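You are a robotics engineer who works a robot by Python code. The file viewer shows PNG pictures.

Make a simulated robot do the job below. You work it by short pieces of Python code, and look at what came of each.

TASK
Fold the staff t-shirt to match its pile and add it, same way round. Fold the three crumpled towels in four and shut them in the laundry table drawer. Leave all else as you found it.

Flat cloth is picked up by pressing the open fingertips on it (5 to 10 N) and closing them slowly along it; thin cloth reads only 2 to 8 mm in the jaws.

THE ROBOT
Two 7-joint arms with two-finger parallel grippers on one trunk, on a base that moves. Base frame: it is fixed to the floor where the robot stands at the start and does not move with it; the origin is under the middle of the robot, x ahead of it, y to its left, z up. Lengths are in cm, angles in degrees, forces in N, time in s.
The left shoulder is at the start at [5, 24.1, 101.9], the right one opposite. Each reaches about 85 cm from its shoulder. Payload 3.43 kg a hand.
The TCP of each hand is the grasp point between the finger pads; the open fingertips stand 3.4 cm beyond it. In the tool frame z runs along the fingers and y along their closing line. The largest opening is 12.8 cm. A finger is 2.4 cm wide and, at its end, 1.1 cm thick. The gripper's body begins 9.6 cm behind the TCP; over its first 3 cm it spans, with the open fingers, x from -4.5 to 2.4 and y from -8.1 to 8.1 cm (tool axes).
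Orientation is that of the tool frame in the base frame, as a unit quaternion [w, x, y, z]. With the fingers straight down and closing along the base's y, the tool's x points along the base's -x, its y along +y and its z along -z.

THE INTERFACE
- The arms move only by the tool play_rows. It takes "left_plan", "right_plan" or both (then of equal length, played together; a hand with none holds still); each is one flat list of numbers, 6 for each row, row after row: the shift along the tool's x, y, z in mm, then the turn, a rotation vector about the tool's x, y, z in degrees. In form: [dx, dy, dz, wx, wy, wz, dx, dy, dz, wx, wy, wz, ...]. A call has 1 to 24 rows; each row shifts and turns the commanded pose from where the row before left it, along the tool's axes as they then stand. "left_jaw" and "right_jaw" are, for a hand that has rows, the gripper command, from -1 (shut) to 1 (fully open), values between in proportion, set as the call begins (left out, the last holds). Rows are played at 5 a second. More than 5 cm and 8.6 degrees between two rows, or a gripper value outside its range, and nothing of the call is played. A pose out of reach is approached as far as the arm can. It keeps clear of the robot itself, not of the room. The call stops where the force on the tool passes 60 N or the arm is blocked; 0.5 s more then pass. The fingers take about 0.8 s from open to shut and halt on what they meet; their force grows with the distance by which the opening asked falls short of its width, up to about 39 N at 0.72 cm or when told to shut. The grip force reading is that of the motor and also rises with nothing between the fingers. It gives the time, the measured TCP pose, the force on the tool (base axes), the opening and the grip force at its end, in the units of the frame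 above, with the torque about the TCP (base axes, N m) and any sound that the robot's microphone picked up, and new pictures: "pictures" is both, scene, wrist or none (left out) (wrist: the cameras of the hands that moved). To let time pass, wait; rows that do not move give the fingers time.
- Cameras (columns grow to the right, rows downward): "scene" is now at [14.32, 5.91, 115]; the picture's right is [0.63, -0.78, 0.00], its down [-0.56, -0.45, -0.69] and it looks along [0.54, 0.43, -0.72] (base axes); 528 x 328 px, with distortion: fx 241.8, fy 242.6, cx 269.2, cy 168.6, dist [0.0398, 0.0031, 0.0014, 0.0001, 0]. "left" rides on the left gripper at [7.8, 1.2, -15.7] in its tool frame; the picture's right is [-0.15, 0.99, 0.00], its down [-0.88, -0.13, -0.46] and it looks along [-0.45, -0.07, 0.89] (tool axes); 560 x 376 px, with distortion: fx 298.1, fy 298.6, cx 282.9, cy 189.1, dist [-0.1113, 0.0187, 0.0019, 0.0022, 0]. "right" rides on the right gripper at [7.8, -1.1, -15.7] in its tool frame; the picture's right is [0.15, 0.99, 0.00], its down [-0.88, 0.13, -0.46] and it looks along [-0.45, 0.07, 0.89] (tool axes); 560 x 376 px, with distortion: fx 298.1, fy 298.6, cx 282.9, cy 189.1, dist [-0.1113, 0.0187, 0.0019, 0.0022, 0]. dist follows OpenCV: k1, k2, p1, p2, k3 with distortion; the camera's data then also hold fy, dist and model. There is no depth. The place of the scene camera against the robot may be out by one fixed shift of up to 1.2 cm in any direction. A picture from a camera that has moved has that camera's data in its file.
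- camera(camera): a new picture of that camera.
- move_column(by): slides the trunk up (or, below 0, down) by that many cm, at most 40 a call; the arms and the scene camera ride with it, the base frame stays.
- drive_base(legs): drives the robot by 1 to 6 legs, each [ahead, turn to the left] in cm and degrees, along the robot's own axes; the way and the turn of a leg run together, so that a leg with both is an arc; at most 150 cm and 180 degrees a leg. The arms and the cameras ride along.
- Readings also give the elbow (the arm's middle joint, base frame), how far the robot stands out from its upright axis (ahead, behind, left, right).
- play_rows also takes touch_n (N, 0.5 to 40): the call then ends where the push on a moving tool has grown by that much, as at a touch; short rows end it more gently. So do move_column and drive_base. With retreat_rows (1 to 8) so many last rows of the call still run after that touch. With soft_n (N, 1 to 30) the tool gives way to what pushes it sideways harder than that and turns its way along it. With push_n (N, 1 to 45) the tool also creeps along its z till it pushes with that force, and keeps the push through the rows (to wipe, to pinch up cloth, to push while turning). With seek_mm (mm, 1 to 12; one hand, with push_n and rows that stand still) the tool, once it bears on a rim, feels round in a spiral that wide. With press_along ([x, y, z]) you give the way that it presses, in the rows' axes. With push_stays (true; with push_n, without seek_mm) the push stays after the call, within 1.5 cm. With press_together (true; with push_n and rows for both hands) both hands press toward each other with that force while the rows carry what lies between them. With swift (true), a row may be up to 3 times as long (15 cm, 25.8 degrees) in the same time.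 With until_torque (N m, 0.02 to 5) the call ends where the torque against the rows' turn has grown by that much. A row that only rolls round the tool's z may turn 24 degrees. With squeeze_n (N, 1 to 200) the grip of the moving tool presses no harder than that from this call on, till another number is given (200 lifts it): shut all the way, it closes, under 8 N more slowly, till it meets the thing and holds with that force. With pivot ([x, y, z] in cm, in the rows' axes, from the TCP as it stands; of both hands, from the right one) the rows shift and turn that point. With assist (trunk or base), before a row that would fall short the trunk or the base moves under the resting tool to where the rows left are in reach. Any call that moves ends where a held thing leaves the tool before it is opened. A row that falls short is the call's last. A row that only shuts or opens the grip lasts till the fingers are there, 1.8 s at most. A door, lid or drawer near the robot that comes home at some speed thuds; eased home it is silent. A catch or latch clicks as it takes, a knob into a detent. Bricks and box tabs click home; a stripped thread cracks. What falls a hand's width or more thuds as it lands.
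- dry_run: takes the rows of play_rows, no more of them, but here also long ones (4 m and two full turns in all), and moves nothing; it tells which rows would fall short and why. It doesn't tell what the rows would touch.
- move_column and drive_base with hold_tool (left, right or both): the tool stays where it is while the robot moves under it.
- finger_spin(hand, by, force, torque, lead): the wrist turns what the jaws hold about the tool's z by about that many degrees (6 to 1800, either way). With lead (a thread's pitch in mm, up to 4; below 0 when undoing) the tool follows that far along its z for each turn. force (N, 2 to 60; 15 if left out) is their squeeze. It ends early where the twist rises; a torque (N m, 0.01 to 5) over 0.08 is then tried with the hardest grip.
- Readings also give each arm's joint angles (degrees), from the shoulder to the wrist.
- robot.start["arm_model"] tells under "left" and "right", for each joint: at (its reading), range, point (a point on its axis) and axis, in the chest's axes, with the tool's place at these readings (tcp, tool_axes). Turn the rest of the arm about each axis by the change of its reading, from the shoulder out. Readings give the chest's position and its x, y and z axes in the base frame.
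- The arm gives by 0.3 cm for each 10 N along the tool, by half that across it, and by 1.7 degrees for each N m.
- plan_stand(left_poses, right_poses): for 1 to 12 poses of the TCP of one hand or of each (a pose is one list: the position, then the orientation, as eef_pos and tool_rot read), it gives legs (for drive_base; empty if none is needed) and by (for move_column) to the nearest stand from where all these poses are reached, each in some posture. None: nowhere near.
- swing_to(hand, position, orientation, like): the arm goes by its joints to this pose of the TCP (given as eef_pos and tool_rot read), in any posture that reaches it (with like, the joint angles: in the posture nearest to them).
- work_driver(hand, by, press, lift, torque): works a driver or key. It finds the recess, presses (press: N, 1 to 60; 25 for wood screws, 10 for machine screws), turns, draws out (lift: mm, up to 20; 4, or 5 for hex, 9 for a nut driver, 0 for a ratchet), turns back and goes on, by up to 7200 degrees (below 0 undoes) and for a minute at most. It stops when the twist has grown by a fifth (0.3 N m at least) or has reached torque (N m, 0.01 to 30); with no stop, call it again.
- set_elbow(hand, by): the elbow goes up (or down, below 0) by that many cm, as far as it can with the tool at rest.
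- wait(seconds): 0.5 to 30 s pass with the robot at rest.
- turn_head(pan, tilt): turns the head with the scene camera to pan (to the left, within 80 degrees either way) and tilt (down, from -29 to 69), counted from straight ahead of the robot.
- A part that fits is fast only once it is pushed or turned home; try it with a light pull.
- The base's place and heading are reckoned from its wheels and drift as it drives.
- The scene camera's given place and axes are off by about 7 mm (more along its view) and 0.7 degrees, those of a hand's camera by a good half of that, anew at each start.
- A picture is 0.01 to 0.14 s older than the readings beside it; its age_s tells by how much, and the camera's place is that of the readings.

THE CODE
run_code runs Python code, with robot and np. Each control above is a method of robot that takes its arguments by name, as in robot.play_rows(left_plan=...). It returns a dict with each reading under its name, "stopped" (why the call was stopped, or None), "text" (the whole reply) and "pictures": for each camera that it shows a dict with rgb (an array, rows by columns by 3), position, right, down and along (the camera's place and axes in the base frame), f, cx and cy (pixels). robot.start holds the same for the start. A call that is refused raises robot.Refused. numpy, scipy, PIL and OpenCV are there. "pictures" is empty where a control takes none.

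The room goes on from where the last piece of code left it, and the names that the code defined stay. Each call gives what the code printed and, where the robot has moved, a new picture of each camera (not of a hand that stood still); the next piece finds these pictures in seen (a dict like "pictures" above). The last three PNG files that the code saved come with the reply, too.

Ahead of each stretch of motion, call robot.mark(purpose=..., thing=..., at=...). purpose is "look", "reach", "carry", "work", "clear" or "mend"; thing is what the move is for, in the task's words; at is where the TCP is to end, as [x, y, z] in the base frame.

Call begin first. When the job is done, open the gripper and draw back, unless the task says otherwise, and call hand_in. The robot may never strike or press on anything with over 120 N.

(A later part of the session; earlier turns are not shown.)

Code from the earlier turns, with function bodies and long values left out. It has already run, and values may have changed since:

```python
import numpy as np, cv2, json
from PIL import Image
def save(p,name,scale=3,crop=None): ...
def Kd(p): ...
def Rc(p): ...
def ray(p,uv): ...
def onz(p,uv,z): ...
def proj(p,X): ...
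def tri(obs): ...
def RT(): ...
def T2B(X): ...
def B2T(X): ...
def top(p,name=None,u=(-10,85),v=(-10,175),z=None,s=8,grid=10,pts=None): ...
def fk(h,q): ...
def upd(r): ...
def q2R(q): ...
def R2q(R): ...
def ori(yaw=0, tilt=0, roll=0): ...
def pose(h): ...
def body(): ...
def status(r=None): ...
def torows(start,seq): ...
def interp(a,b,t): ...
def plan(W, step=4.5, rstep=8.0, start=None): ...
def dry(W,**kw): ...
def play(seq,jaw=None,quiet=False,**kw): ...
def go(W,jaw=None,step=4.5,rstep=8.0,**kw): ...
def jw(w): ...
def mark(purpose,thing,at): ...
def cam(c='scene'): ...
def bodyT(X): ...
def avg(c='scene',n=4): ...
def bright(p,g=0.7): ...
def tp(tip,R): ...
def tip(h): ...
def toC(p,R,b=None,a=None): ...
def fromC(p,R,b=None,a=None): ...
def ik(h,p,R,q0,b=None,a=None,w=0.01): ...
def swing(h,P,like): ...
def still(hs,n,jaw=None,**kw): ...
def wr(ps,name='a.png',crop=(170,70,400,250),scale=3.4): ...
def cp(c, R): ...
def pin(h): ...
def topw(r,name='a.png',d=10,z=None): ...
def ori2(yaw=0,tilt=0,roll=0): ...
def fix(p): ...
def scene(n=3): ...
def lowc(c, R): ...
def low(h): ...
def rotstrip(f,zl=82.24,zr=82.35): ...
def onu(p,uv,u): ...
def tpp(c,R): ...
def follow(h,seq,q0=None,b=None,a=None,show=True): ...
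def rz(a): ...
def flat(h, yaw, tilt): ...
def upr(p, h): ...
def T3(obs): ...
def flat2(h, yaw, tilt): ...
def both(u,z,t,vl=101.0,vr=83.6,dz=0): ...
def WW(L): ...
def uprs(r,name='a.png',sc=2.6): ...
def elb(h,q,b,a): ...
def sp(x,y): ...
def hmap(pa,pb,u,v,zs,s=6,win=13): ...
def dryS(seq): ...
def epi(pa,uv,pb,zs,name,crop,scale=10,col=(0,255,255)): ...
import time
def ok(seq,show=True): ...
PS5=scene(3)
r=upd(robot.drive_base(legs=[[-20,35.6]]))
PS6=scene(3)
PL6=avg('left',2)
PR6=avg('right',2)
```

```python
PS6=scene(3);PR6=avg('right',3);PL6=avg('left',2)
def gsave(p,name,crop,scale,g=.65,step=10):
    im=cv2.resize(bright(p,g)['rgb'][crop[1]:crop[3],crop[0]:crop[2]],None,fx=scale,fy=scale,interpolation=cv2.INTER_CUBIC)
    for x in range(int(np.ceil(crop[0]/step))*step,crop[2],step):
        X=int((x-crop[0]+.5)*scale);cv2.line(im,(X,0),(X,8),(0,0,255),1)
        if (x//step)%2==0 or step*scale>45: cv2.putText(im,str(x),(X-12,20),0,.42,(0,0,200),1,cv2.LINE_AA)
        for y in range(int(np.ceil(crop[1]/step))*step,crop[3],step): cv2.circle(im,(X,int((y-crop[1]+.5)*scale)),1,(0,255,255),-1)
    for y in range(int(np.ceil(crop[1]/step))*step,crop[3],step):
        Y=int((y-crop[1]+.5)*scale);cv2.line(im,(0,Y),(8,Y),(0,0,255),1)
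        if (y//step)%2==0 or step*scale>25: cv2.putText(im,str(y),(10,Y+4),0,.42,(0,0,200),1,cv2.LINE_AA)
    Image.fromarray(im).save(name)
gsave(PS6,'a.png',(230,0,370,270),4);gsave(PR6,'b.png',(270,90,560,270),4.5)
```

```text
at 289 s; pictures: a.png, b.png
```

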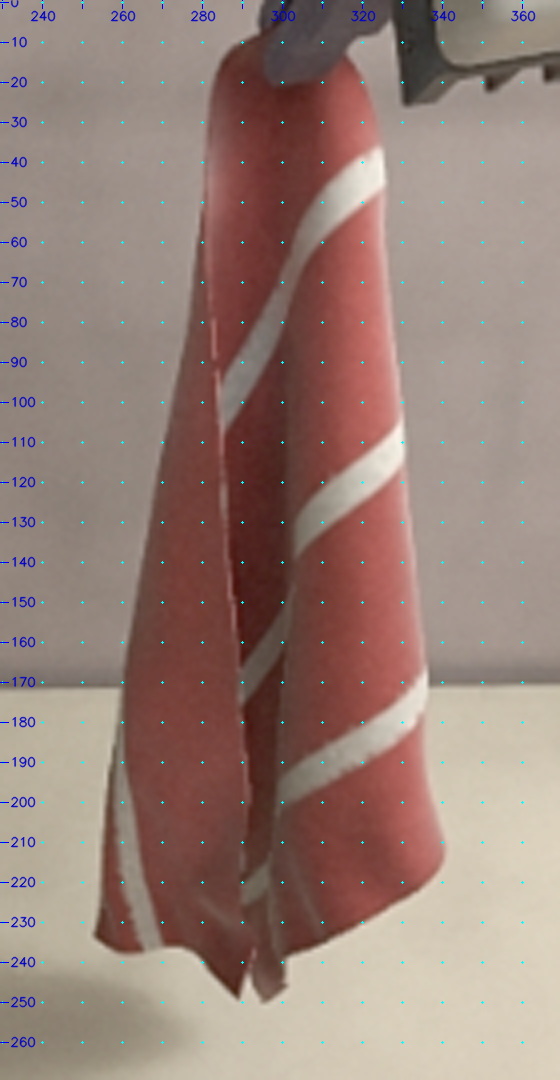

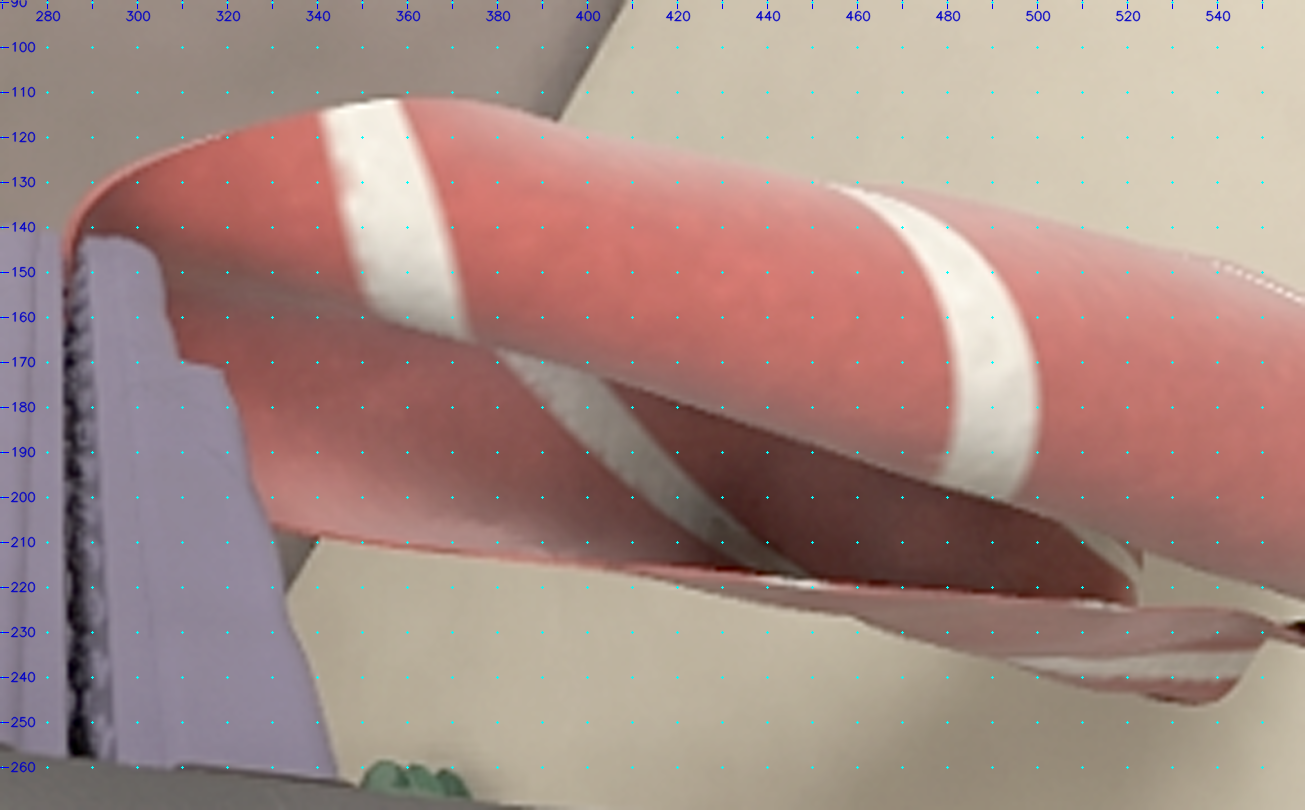

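```python
def curve(pa,A,pb,B):
    B=np.array(B,float);Bd=np.vstack([np.linspace(B[i],B[i+1],40) for i in range(len(B)-1)])
    oa=np.array(pa['position']);ob=np.array(pb['position']);rb=ray(pb,Bd);out=[]
    for q in A:
        ra=ray(pa,[q])[0];n=np.cross(ra,rb);d=np.abs(n@(ob-oa))/np.linalg.norm(n,axis=1);i=d.argmin()
        X,e=T3([(pa,q),(pb,Bd[i])]);out.append(X);print(q,Bd[i].round(),X,e)
    return np.array(out)
EL=curve(PS6,[(281,50),(283,80),(285,110),(287,140),(289,170),(291.5,200),(291,225),(289,249)],PR6,[(330,206),(400,216),(460,220),(520,224),(545,226),(560,231),(600,240)])
ER=curve(PS6,[(304,60),(302,100),(302.5,135),(301,170),(298,200)],PR6,[(310,153),(372,165),(440,187),(493,201),(530,214),(560,222),(600,235)])
print(T3([(PS6,(267.5,236)),(PR6,(547,236))]),T3([(PS6,(267.5,236)),(PL6,(16,269))]))
gsave(PL6,'b.png',(0,215,90,376),6)
print(tip('R'))
```

```text
(281, 50) [330. 206.] [ 17.43  83.5  133.7 ] [0.12, 0.12]
(283, 80) [373. 212.] [ 16.94  83.21 129.55] [0.03, 0.03]
(285, 110) [420. 217.] [ 16.27  82.75 124.89] [0.02, 0.02]
(287, 140) [462. 220.] [ 15.94  82.3  119.74] [0.03, 0.03]
(289, 170) [503. 223.] [ 15.44  81.75 114.04] [0.01, 0.01]
(291.5, 200) [542. 226.] [ 14.82  81.09 107.82] [0.01, 0.01]
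(291, 225) [569. 233.] [ 13.98  81.08 102.42] [0.02, 0.02]
(289, 249) [592. 238.] [13.56 81.27 96.4 ] [0.02, 0.02]
(304, 60) [356. 162.] [ 18.84  79.74 132.32] [0.01, 0.01]
(302, 100) [419. 180.] [ 17.7   79.79 126.22] [0.03, 0.03]
(302.5, 135) [473. 196.] [ 16.28  79.56 120.51] [0.01, 0.01]
(301, 170) [520. 210.] [ 15.04  79.59 114.24] [0.01, 0.01]
(298, 200) [551. 220.] [ 14.58  79.88 107.99] [0.01, 0.01]
(array([17.68, 85.46, 95.96]), [0.37, 0.37]) (array([17.24, 85.69, 96.16]), [0.35, 0.35])
[ 17.41  80.19 138.91]
at 289 s; pictures: b.png
```

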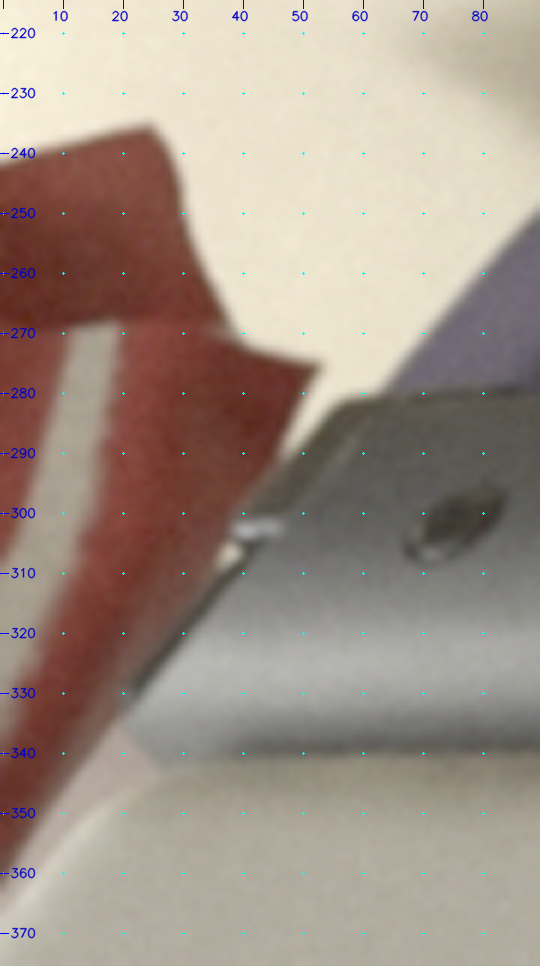

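```python
print(T3([(PL6,(53,275)),(PR6,(523,223))]))
Rr=flat2('R',-16,74)@rz(12)
print(Rr[:,0],pose('R')[1][:,0])
W={'L':[tp([6,106,101],ori(-25,45)),tp([6,93,101],ori(-28,78)),tp([6,86.3,101.6],ori(-20,98))],
   'R':[tp([17.6,80.1,140.2],flat2('R',1,73)@rz(4)),tp([17.8,80,141.6],flat2('R',-8,73.5)@rz(8)),tp([18,80,143],Rr)]}
seq=plan(W,step=4)
print(follow('L',seq['L'],show=False),follow('R',seq['R'],show=False))
print(ok(seq))
```

```text
(array([22.34, 87.09, 93.21]), [0.06, 0.06])
[-0.32 -0.94 -0.13] [ 0.2  -0.97  0.13]
(array([ 15.74,  26.26, -64.31, 126.27, -60.43, -53.21,  74.43]), 1.5645460751087064) (array([ 113.19,    0.05,  -54.65,   75.41,   21.75, -110.97,  -27.74]), 0.0019210777474751705)
DRY(15): left hand would fall short: row 10, 11, 12, 13 (row 10: joint 4 at its end (1 is at the shoulder); short by 2.4 cm and 6.0 degrees; another posture of the arm reaches the last pose; with assist the robot looks for a place from which the rows are in reach)
False
at 289 s; pictures: scene
```

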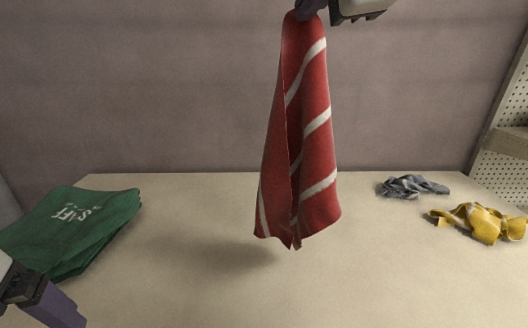

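```python
Rr=flat2('R',-15,80)@rz(12)
W={'L':[tp([9,106,101],ori(-25,45)),tp([11,93,100],ori(-24,76)),tp([10.5,86.3,101.4],ori(-20,98))],
   'R':[tp([19,80.1,140.2],flat2('R',1,75)@rz(4)),tp([21,80,141.6],flat2('R',-8,78)@rz(8)),tp([22.5,80,143],Rr)]}
seq=plan(W,step=4)
print(follow('L',seq['L'],show=False),follow('R',seq['R'],show=False))
if ok(seq):
    mark('reach','second corner of red towel',[15,84,101])
    r=play(seq,jaw={'L':jw(3.2)},pictures='none')
    time.sleep(3)
    PS7=scene(3);PL7=avg('left',3);PR7=avg('right',2)
    gsave(PS7,'a.png',(200,0,380,300),3.5);gsave(PL7,'b.png',(100,0,460,280),3.5,step=20)
```

```text
(array([ 20.55,  25.14, -61.3 , 119.87, -56.14, -49.33,  76.51]), 0.013759380327188713) (array([ 109.18,    0.87,  -56.31,   73.37,   15.65, -101.05,  -26.55]), 0.002061113355812652)
DRY(14): every row is in reach
t=292.7 body [-42.28  87.24 117.96] hd -0.9
 L [  7.3  87.5 101. ] z[ 0.93 -0.34  0.14] y[0.34 0.94 0.  ] F[ 3.92 -0.83 -2.1 ] w3.22 g0.0 q[ 20  24 -61 120 -56 -49  75]
 R [ 19.4   80.83 143.58] z[ 0.95 -0.26 -0.16] y[-0.11  0.2  -0.97] F[ 1.94  3.81 -7.8 ] w0.19 g18.8 q[ 109    2  -56   74   15 -101  -27]
 left joints allow a turn about the tool's z of: [310.0, -100.0] | right joints allow a turn about the tool's z of: [150.0, -170.0]
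at 295 s; pictures: scene, right, left, a.png, b.png
```

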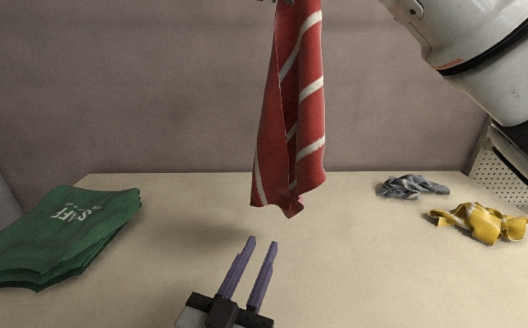

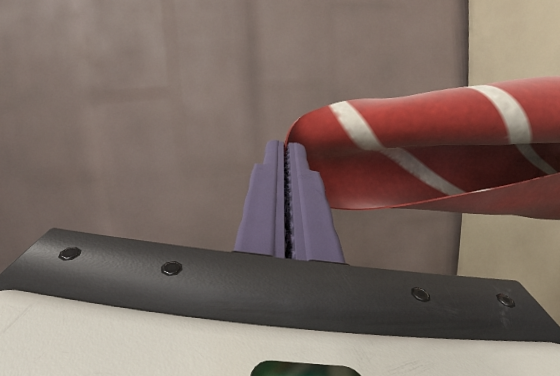

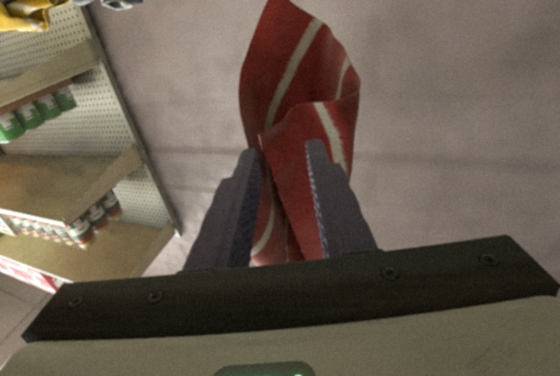

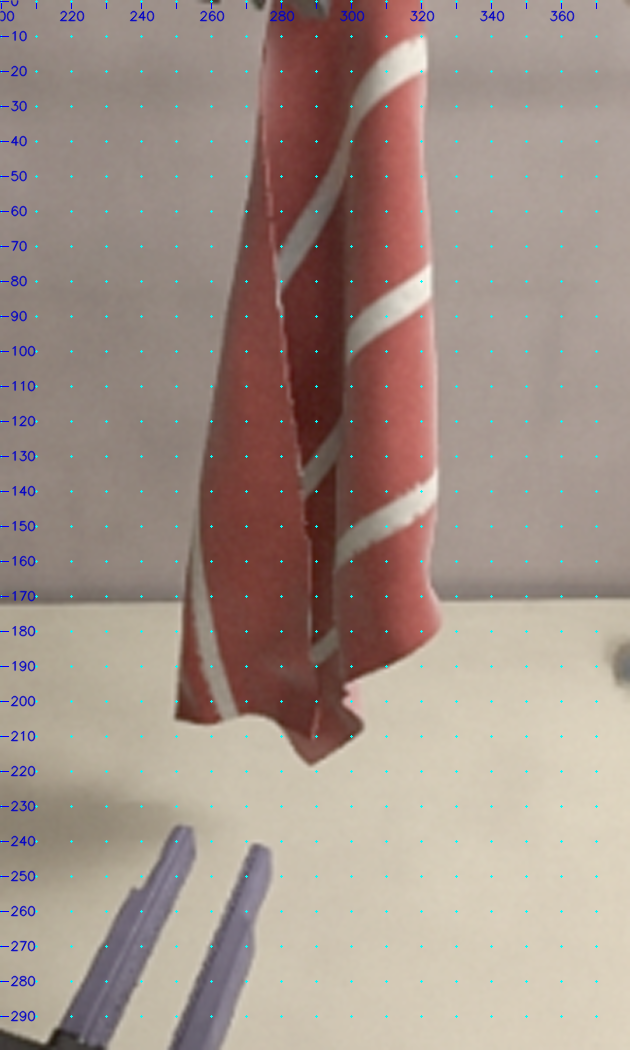

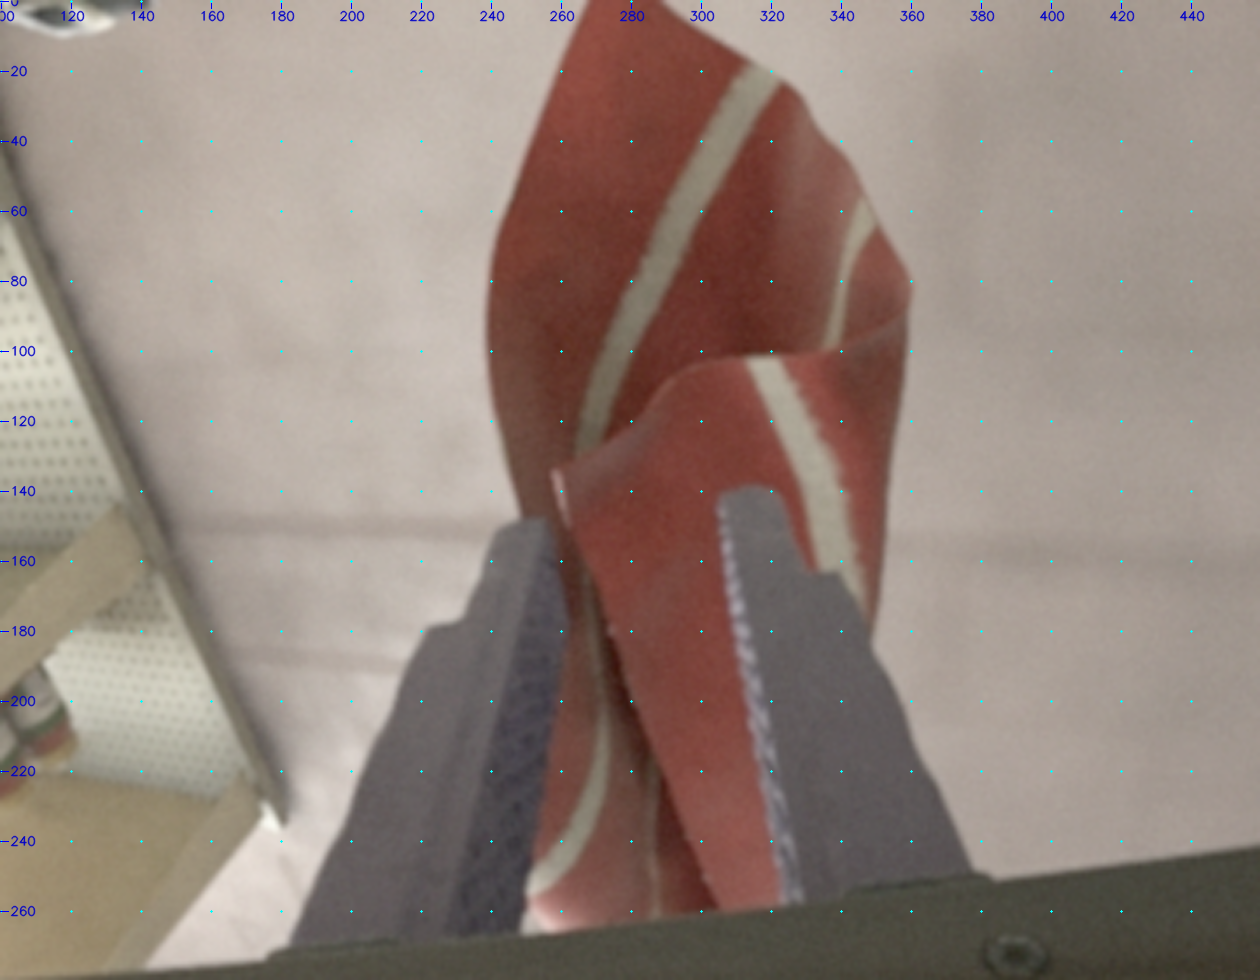

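```python
print('C2',T3([(PS7,(288.5,211)),(PL7,(258,134))]))
print('stripe',T3([(PS7,(265,204)),(PL7,(318,102))]))
print('fold',T3([(PS7,(250,205)),(PL7,(360,82))]))
print('C4',T3([(PS7,(288.5,218)),(PL7,(277,-8))]))
print('nose st3',T3([(PS7,(296,159)),(PL7,(272,205))]))
E=curve(PS7,[(288.5,211),(290,200),(288.5,185),(287.5,160),(286,140)],PL7,[(258,134),(263,150),(275,185),(290,228),(304,259)])
E=curve(PS7,[(283,208),(278,205),(272,204)],PL7,[(258,134),(278,124),(290,108),(305,102),(318,102)])
print(tip('L'))
gsave(PS7,'a.png',(240,160,330,230),12,step=5)
```

```text
C2 (array([ 17.98,  81.15, 102.8 ]), [0.1, 0.1])
stripe (array([ 22.54,  86.2 , 101.43]), [0.13, 0.13])
fold (array([ 24.23,  90.02, 100.04]), [0.04, 0.04])
C4 (array([30.71, 80.06, 91.04]), [0.33, 0.33])
nose st3 (array([ 20.54,  79.73, 113.86]), [0.16, 0.16])
(288.5, 211) [259. 139.] [ 17.64  81.28 103.1 ] [0.0, 0.0]
(290, 200) [264. 153.] [ 18.62  80.94 105.23] [0.01, 0.01]
(288.5, 185) [274. 182.] [ 18.64  81.4  108.92] [0.0, 0.0]
(287.5, 160) [286. 216.] [ 19.3   81.74 114.29] [0.0, 0.0]
(286, 140) [294. 237.] [ 19.84  82.11 118.28] [0.01, 0.01]
(283, 208) [275. 126.] [ 19.44  82.32 102.57] [0.0, 0.0]
(278, 205) [290. 108.] [ 21.82  83.31 101.69] [0.0, 0.0]
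(272, 204) [305. 102.] [ 22.63  84.68 101.41] [0.0, 0.0]
[ 10.47  86.35 101.47]
at 295 s; pictures: a.png
```

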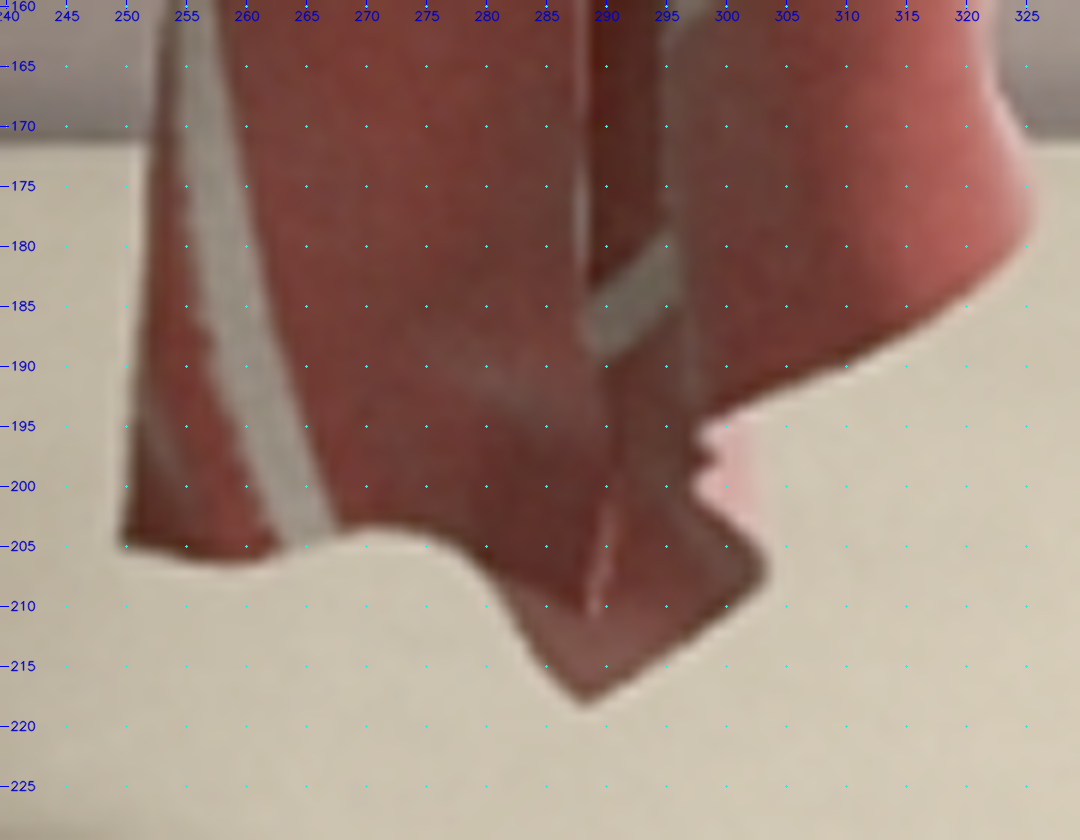

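```python
RL=ori(-6,104);tg=np.array([21.0,81.5,104.6])
A=tp(tg-5.0*RL[:,2],RL);B_=tp(tg,RL)
seq=plan({'L':[A,B_]},step=3)
q,w=follow('L',seq['L'])
if ok(seq):
    r=go({'L':[A]},step=3,jaw={'L':jw(2.8)},pictures='none')
    time.sleep(.5)
    PS8=scene(3);PL8=avg('left',3)
    gsave(PS8,'a.png',(240,150,330,260),8,step=5);gsave(PL8,'b.png',(190,40,400,270),4.5,step=10)
    print(proj(PS8,T2B(tip('L'))))
```

```text
L [  9.17  85.78 101.52] [ 21  17 -61 113 -61 -52  76] 0.0
L [ 11.03  84.07 102.05] [ 23  10 -61 106 -66 -55  77] 0.01
L [ 12.89  82.35 102.57] [ 26   4 -61  97 -72 -58  80] 0.01
L [ 15.31  82.1  103.17] [ 29   2 -60  93 -70 -56  81] 0.0
L [ 17.72  81.84 103.78] [ 32   1 -58  89 -69 -54  82] 0.0
DRY(5): every row is in reach
t=296.5 body [-42.28  87.24 117.97] hd -0.9
 L [ 12.9   82.32 102.5 ] z[ 0.97 -0.1   0.24] y[0.1  0.99 0.  ] F[ 2.75 -1.63  0.  ] w2.82 g0.1 q[ 26   3 -61  97 -72 -58  80]
 R [ 19.4   80.84 143.57] z[ 0.95 -0.26 -0.16] y[-0.11  0.2  -0.97] F[ 1.8   4.06 -5.3 ] w0.19 g18.7 q[ 109    2  -56   74   15 -101  -27]
 left joints allow a turn about the tool's z of: [320.0, -90.0]
[[285.75 214.55]]
at 297 s; pictures: scene, left, a.png, b.png
```

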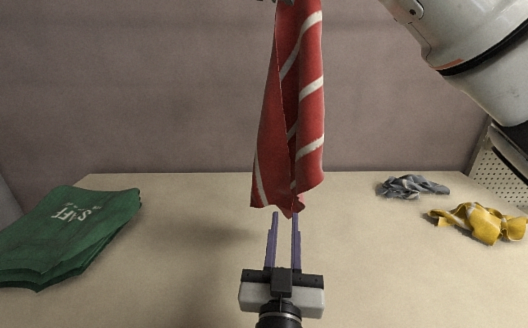

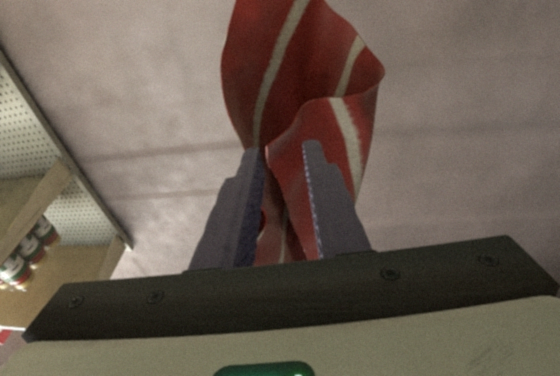

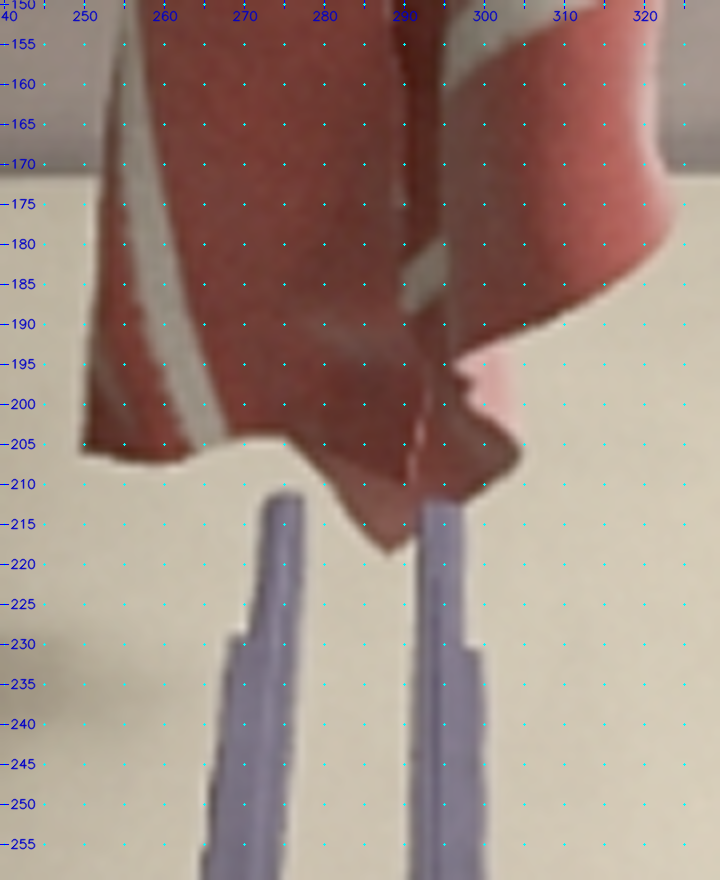

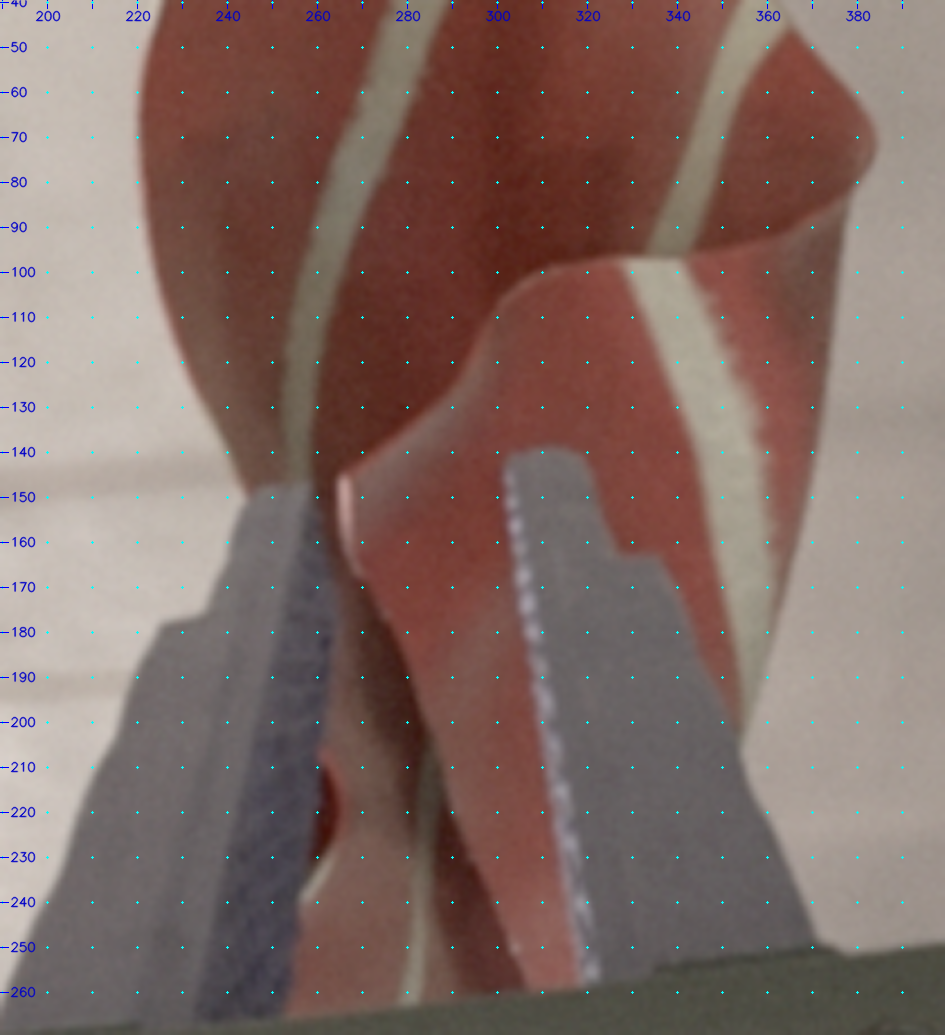

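```python
print(T3([(PS8,(291,209.5)),(PL8,(265.5,145))]),T3([(PS8,(292.5,200)),(PL8,(268,165))]))
r=go({'L':[tp([18.4,80.95,104.0],RL),tp([19.8,80.95,104.3],RL),tp([21.2,81.2,104.6],RL)]},step=1.3,pictures='none')
PS9=scene(2);PL9=avg('left',2)
gsave(PS9,'a.png',(240,150,330,260),8,step=5);gsave(PL9,'b.png',(190,40,400,270),4.5,step=10)
```

```text
(array([ 18.37,  80.63, 102.95]), [0.04, 0.04]) (array([ 18.79,  80.37, 105.12]), [0.02, 0.02])
t=298.7 body [-42.28  87.24 117.97] hd -0.9
 L [ 17.92  81.5  103.8 ] z[ 0.96 -0.1   0.25] y[0.1  0.99 0.  ] F[ 2.64 -0.25 -1.5 ] w2.82 g0.1 q[ 32   0 -58  88 -70 -54  82]
 R [ 19.41  80.85 143.58] z[ 0.95 -0.26 -0.16] y[-0.11  0.2  -0.97] F[ 1.58  4.02 -5.2 ] w0.19 g18.8 q[ 109    2  -56   74   15 -101  -27]
 left joints allow a turn about the tool's z of: [320.0, -90.0]
at 300 s; pictures: scene, left, a.png, b.png
```

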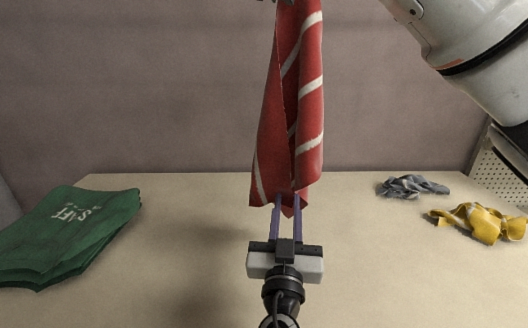

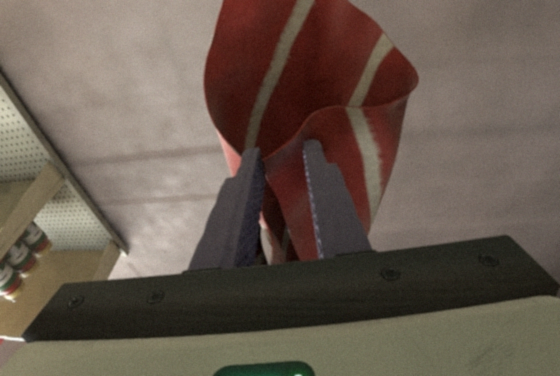

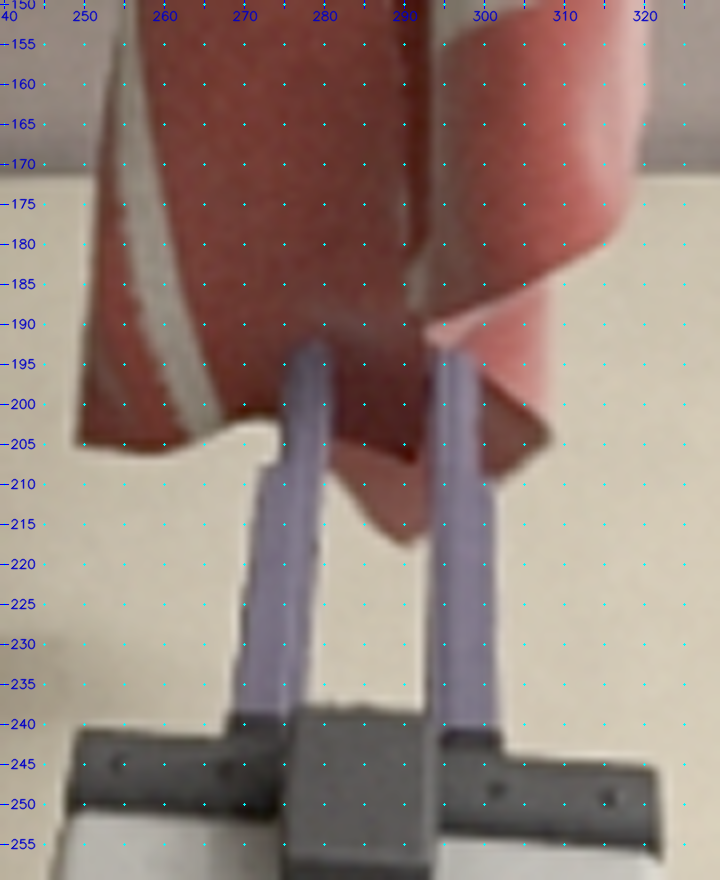

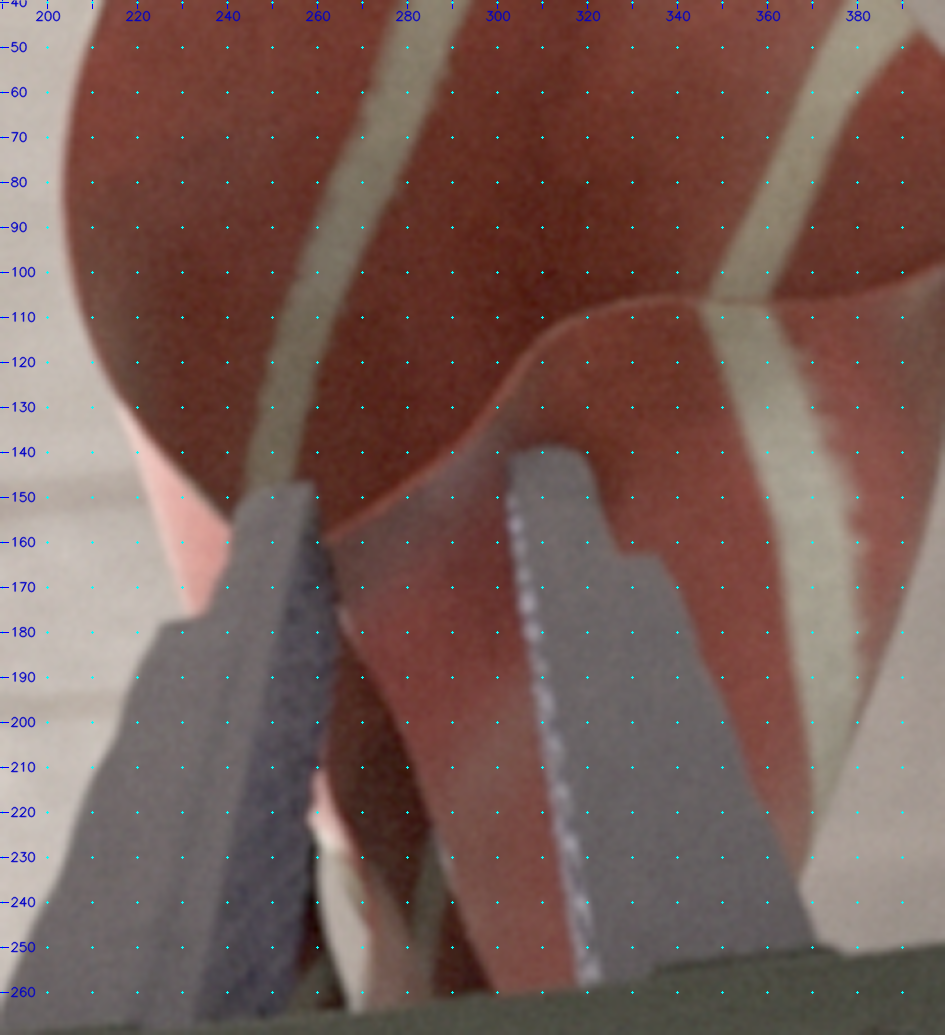

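```python
print(T3([(PS9,(291.5,207)),(PL9,(262,159))]))
RL=ori(-2,104)
r=go({'L':[tp([21.6,82.4,104.5],RL),tp([22.6,83.3,104.6],RL)]},step=1.3,pictures='none')
PS9=scene(2);PL9=avg('left',2)
gsave(PS9,'a.png',(240,150,330,260),8,step=5);gsave(PL9,'b.png',(190,40,400,270),4.5,step=10)
```

```text
(array([ 19.52,  80.37, 102.77]), [0.08, 0.08])
t=300.5 body [-42.28  87.24 117.98] hd -0.9
 L [ 19.34  83.43 103.79] z[ 0.97 -0.04  0.24] y[0.04 1.   0.  ] F[ 2.09 -3.21 -1.1 ] w2.82 g0.0 q[ 33   0 -57  86 -70 -56  82]
 R [ 19.41  80.86 143.58] z[ 0.95 -0.26 -0.16] y[-0.11  0.2  -0.97] F[ 1.86  4.25 -5.7 ] w0.19 g19.4 q[ 109    2  -56   74   15 -101  -27]
 left joints allow a turn about the tool's z of: [320.0, -90.0]
at 302 s; pictures: scene, left, a.png, b.png
```

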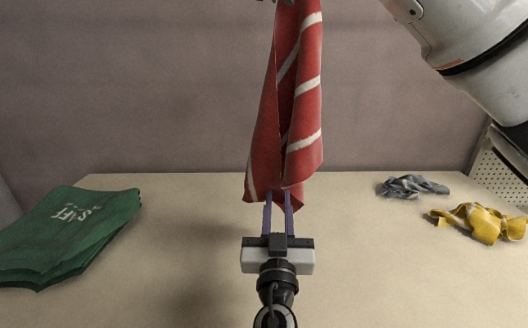

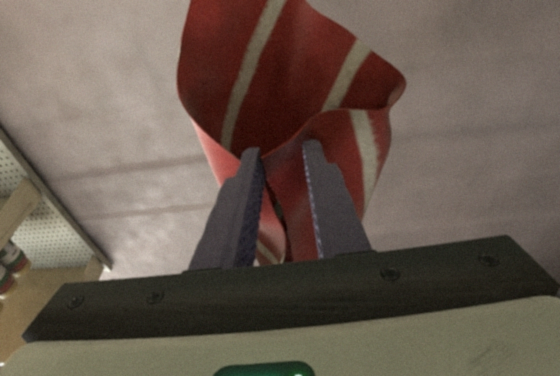

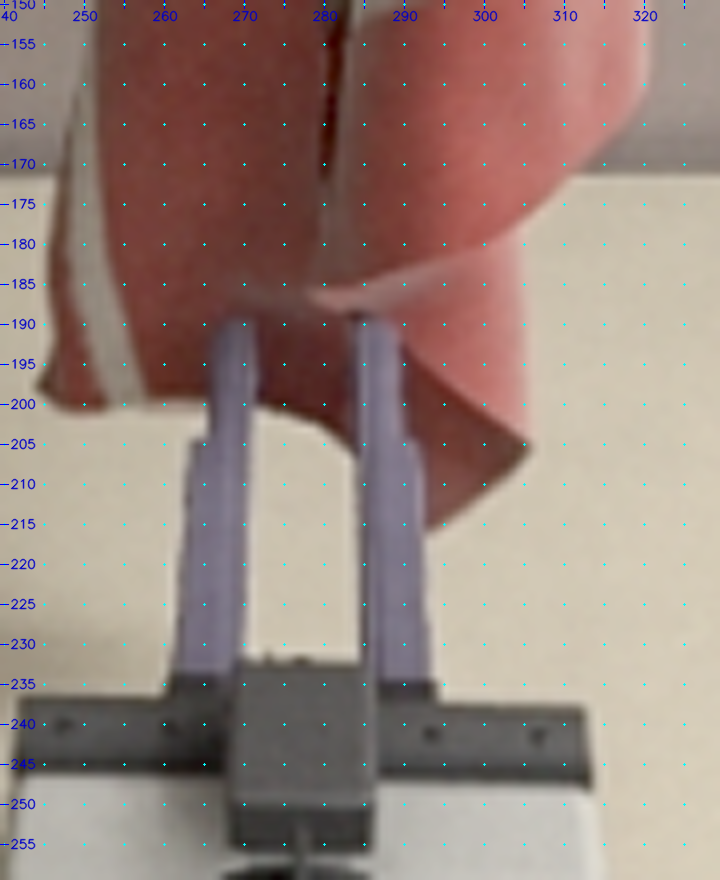

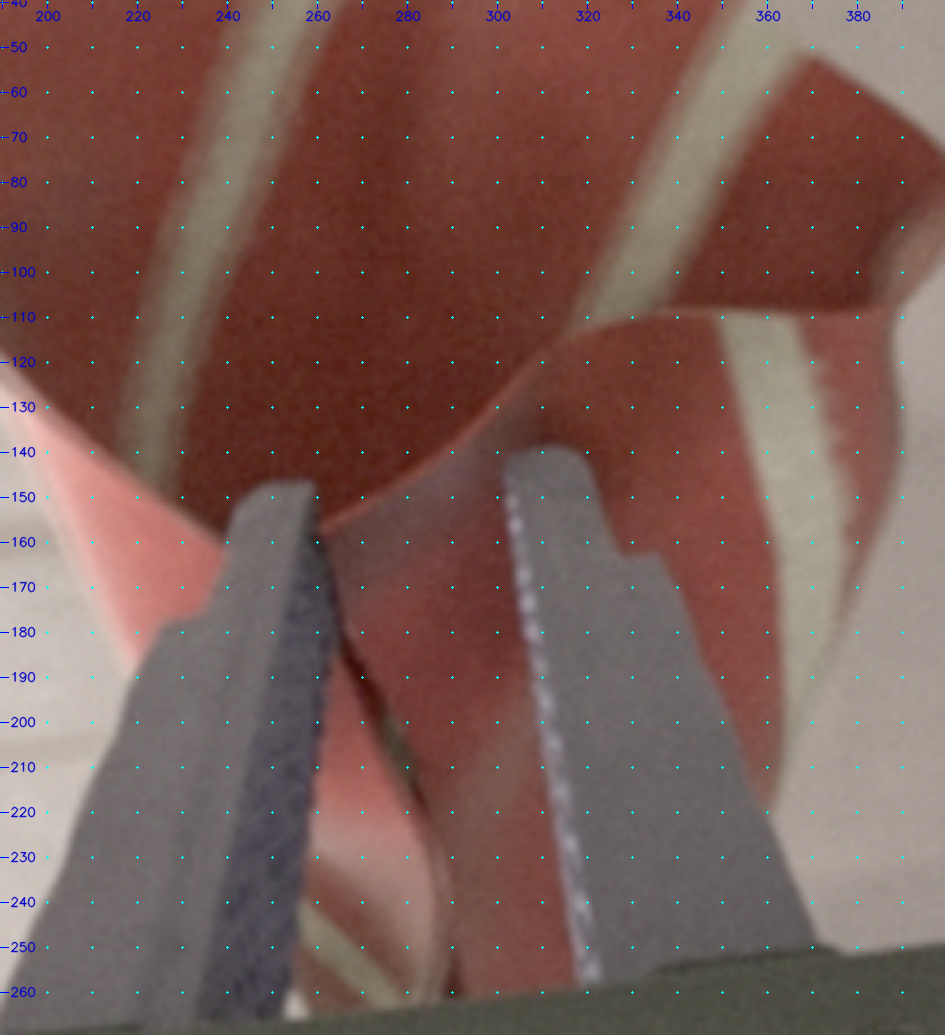

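```python
mark('work','second corner of red towel',pose('L')[0])
r=still('L',9,jaw=-1,squeeze_n=16,pictures='none')
PS9=scene(2);PL9=avg('left',2)
gsave(PS9,'a.png',(240,150,330,260),8,step=5);gsave(PL9,'b.png',(190,40,400,270),4.5,step=10)
```

```text
t=305.4 body [-42.28  87.24 117.98] hd -0.9
 L [ 19.31  83.39 103.78] z[ 0.97 -0.04  0.24] y[ 0.04  1.   -0.  ] F[ 1.99 -3.18 -1.2 ] w0.19 g15.7 q[ 33   0 -57  86 -70 -56  82]
 R [ 19.4   80.85 143.58] z[ 0.95 -0.26 -0.16] y[-0.11  0.2  -0.97] F[ 1.71  4.09 -5.6 ] w0.19 g18.8 q[ 109    2  -56   74   15 -101  -27]
 left joints allow a turn about the tool's z of: [320.0, -90.0]
at 307 s; pictures: scene, left, a.png, b.png
```

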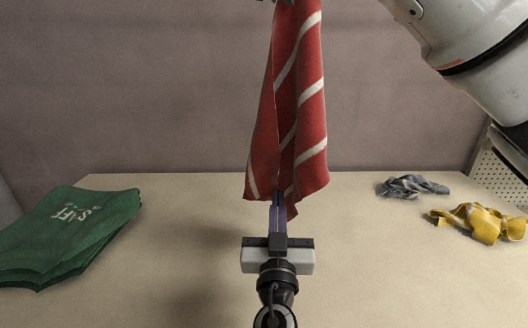

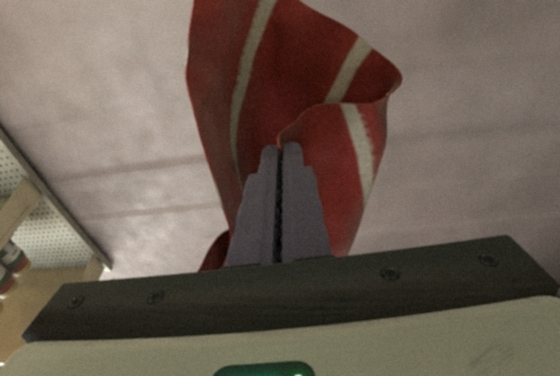

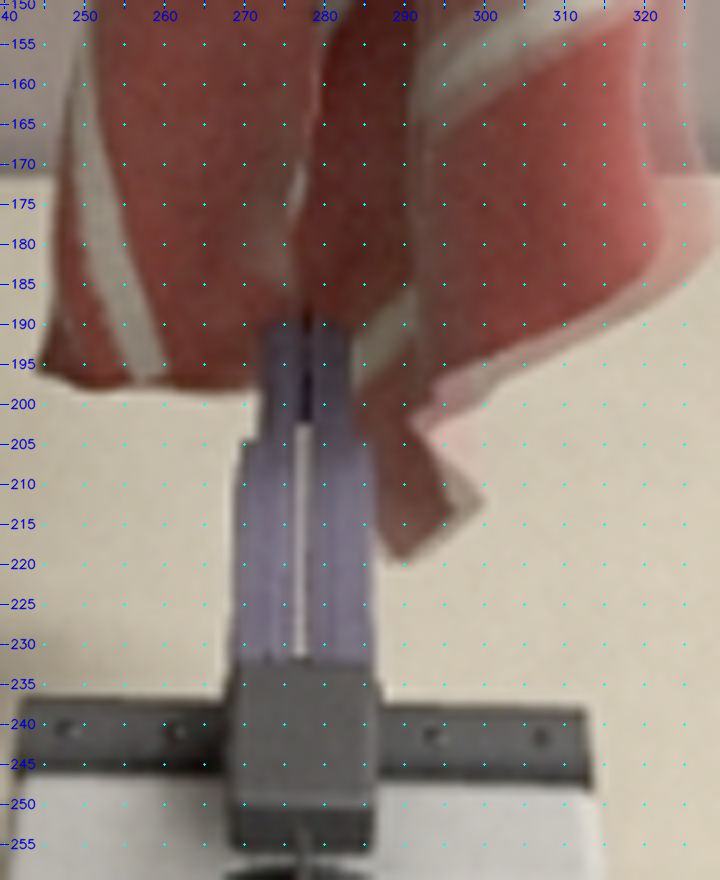

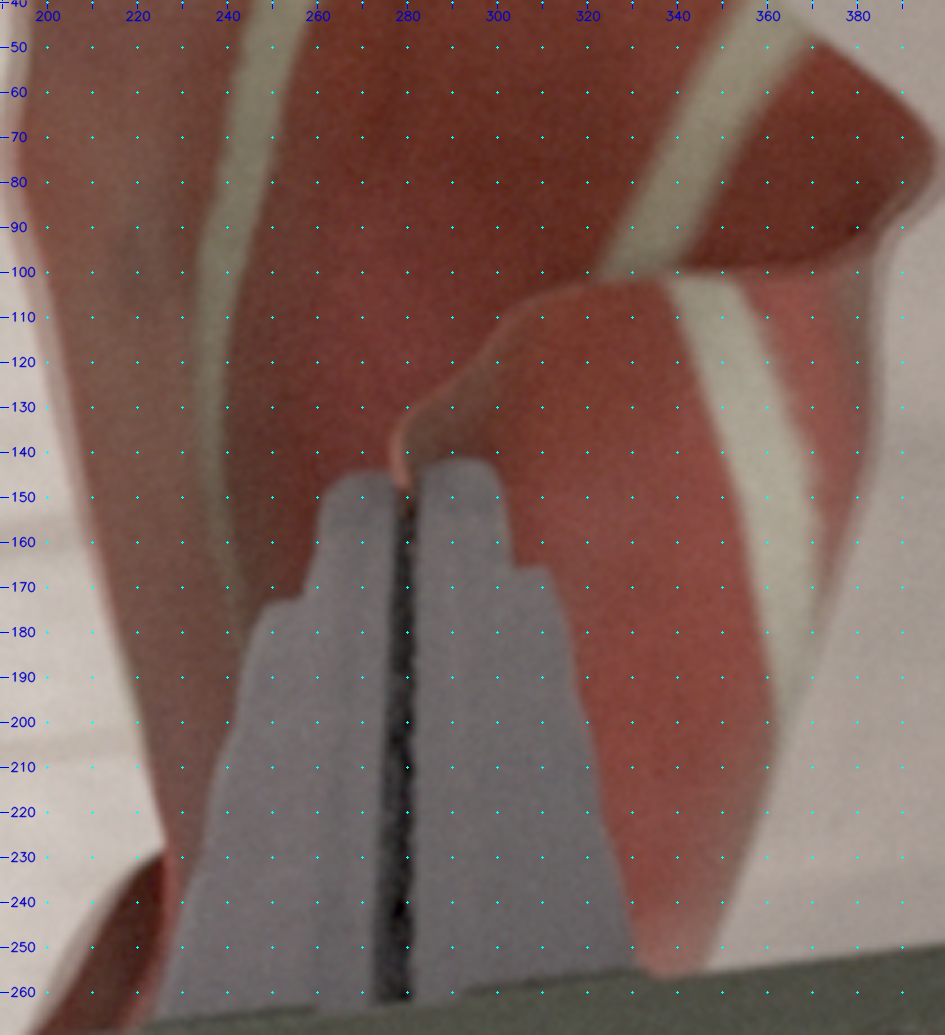

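```python
print(np.linalg.norm(tip('L')-tip('R')))
VC=87.0;WD=37.6;YL_=-20;YR_=45
def two(u,z,t,vc=None,wd=None,du=0,yl=None,yr=None):
    vc=VC if vc is None else vc;wd=WD if wd is None else wd
    return tp([u+du,vc+wd/2,z],flat2('L',YL_ if yl is None else yl,t)),tp([u-du,vc-wd/2,z],flat2('R',YR_ if yr is None else yr,t))
def W2(L): return {'L':[a for a,b in L],'R':[b for a,b in L]}
mid=(tp([19,99,117],interp(pose('L'),two(14,128,65)[0],.55)[1]),tp([19,73,139],interp(pose('R'),two(14,128,65)[1],.45)[1]))
full=W2([mid,two(14,128,65),two(16,121,58),two(28,108,48),two(39,100,45),two(30,103,48),two(18,95,48),two(11,84.5,48)])
sq=plan(full)
print(follow('L',sq['L'],show=False),follow('R',sq['R'],show=False));ok(sq)
seq=plan(W2([mid,two(14,128,65)]),step=3.5)
print([round(np.linalg.norm(a[0]+3.4*a[1][:,2]-b[0]-3.4*b[1][:,2]),1) for a,b in zip(seq['L'],seq['R'])])
if ok(seq):
    mark('work','spread red towel',two(14,128,65)[0][0])
    r=play(seq,pictures='none');time.sleep(2)
    PS10=scene(2);save(bright(PS10,.75),'a.png',2.4)
```

```text
38.57917225495403
(array([ 42.24,  64.69, -68.88, 120.76,  24.66, -39.49, -23.05]), 0.01904451541803501) (array([  57.51,   21.07,  -10.62,    4.  ,   91.99,  -85.66, -166.45]), 14.532073072249355)
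DRY(33): right hand would fall short: row 16, 17, 18 (row 16: the arm is stretched; short by 0.6 cm and 0.0 degrees; another posture of the arm reaches the last pose; with assist the robot looks for a place from which the rows are in reach)
[np.float64(36.6), np.float64(35.0), np.float64(33.8), np.float64(33.1), np.float64(32.9), np.float64(33.2), np.float64(34.1), np.float64(33.3), np.float64(33.1), np.float64(33.5), np.float64(34.4), np.float64(35.7), np.float64(37.6)]
DRY(13): every row is in reach
t=312.0 body [-42.28  87.23 117.93] hd -0.9
 L [ 10.99 107.01 129.29] z[ 0.85 -0.34 -0.39] y[0.42 0.   0.91] F[ 4.58 -1.44 -1.1 ] w0.19 g16.2 q[ 96  59 -53 118  71 -73 -42]
 R [ 11.7   65.84 129.03] z[ 0.64  0.71 -0.29] y[-0.43  0.01 -0.9 ] F[ 3.16  2.62 -3.9 ] w0.19 g18.6 q[ 64  43 -10 103  86 -80 -77]
 left joints allow a turn about the tool's z of: [130.0, -240.0] | right joints allow a turn about the tool's z of: [250.0, -90.0]
at 314 s; pictures: scene, right, left, a.png
```

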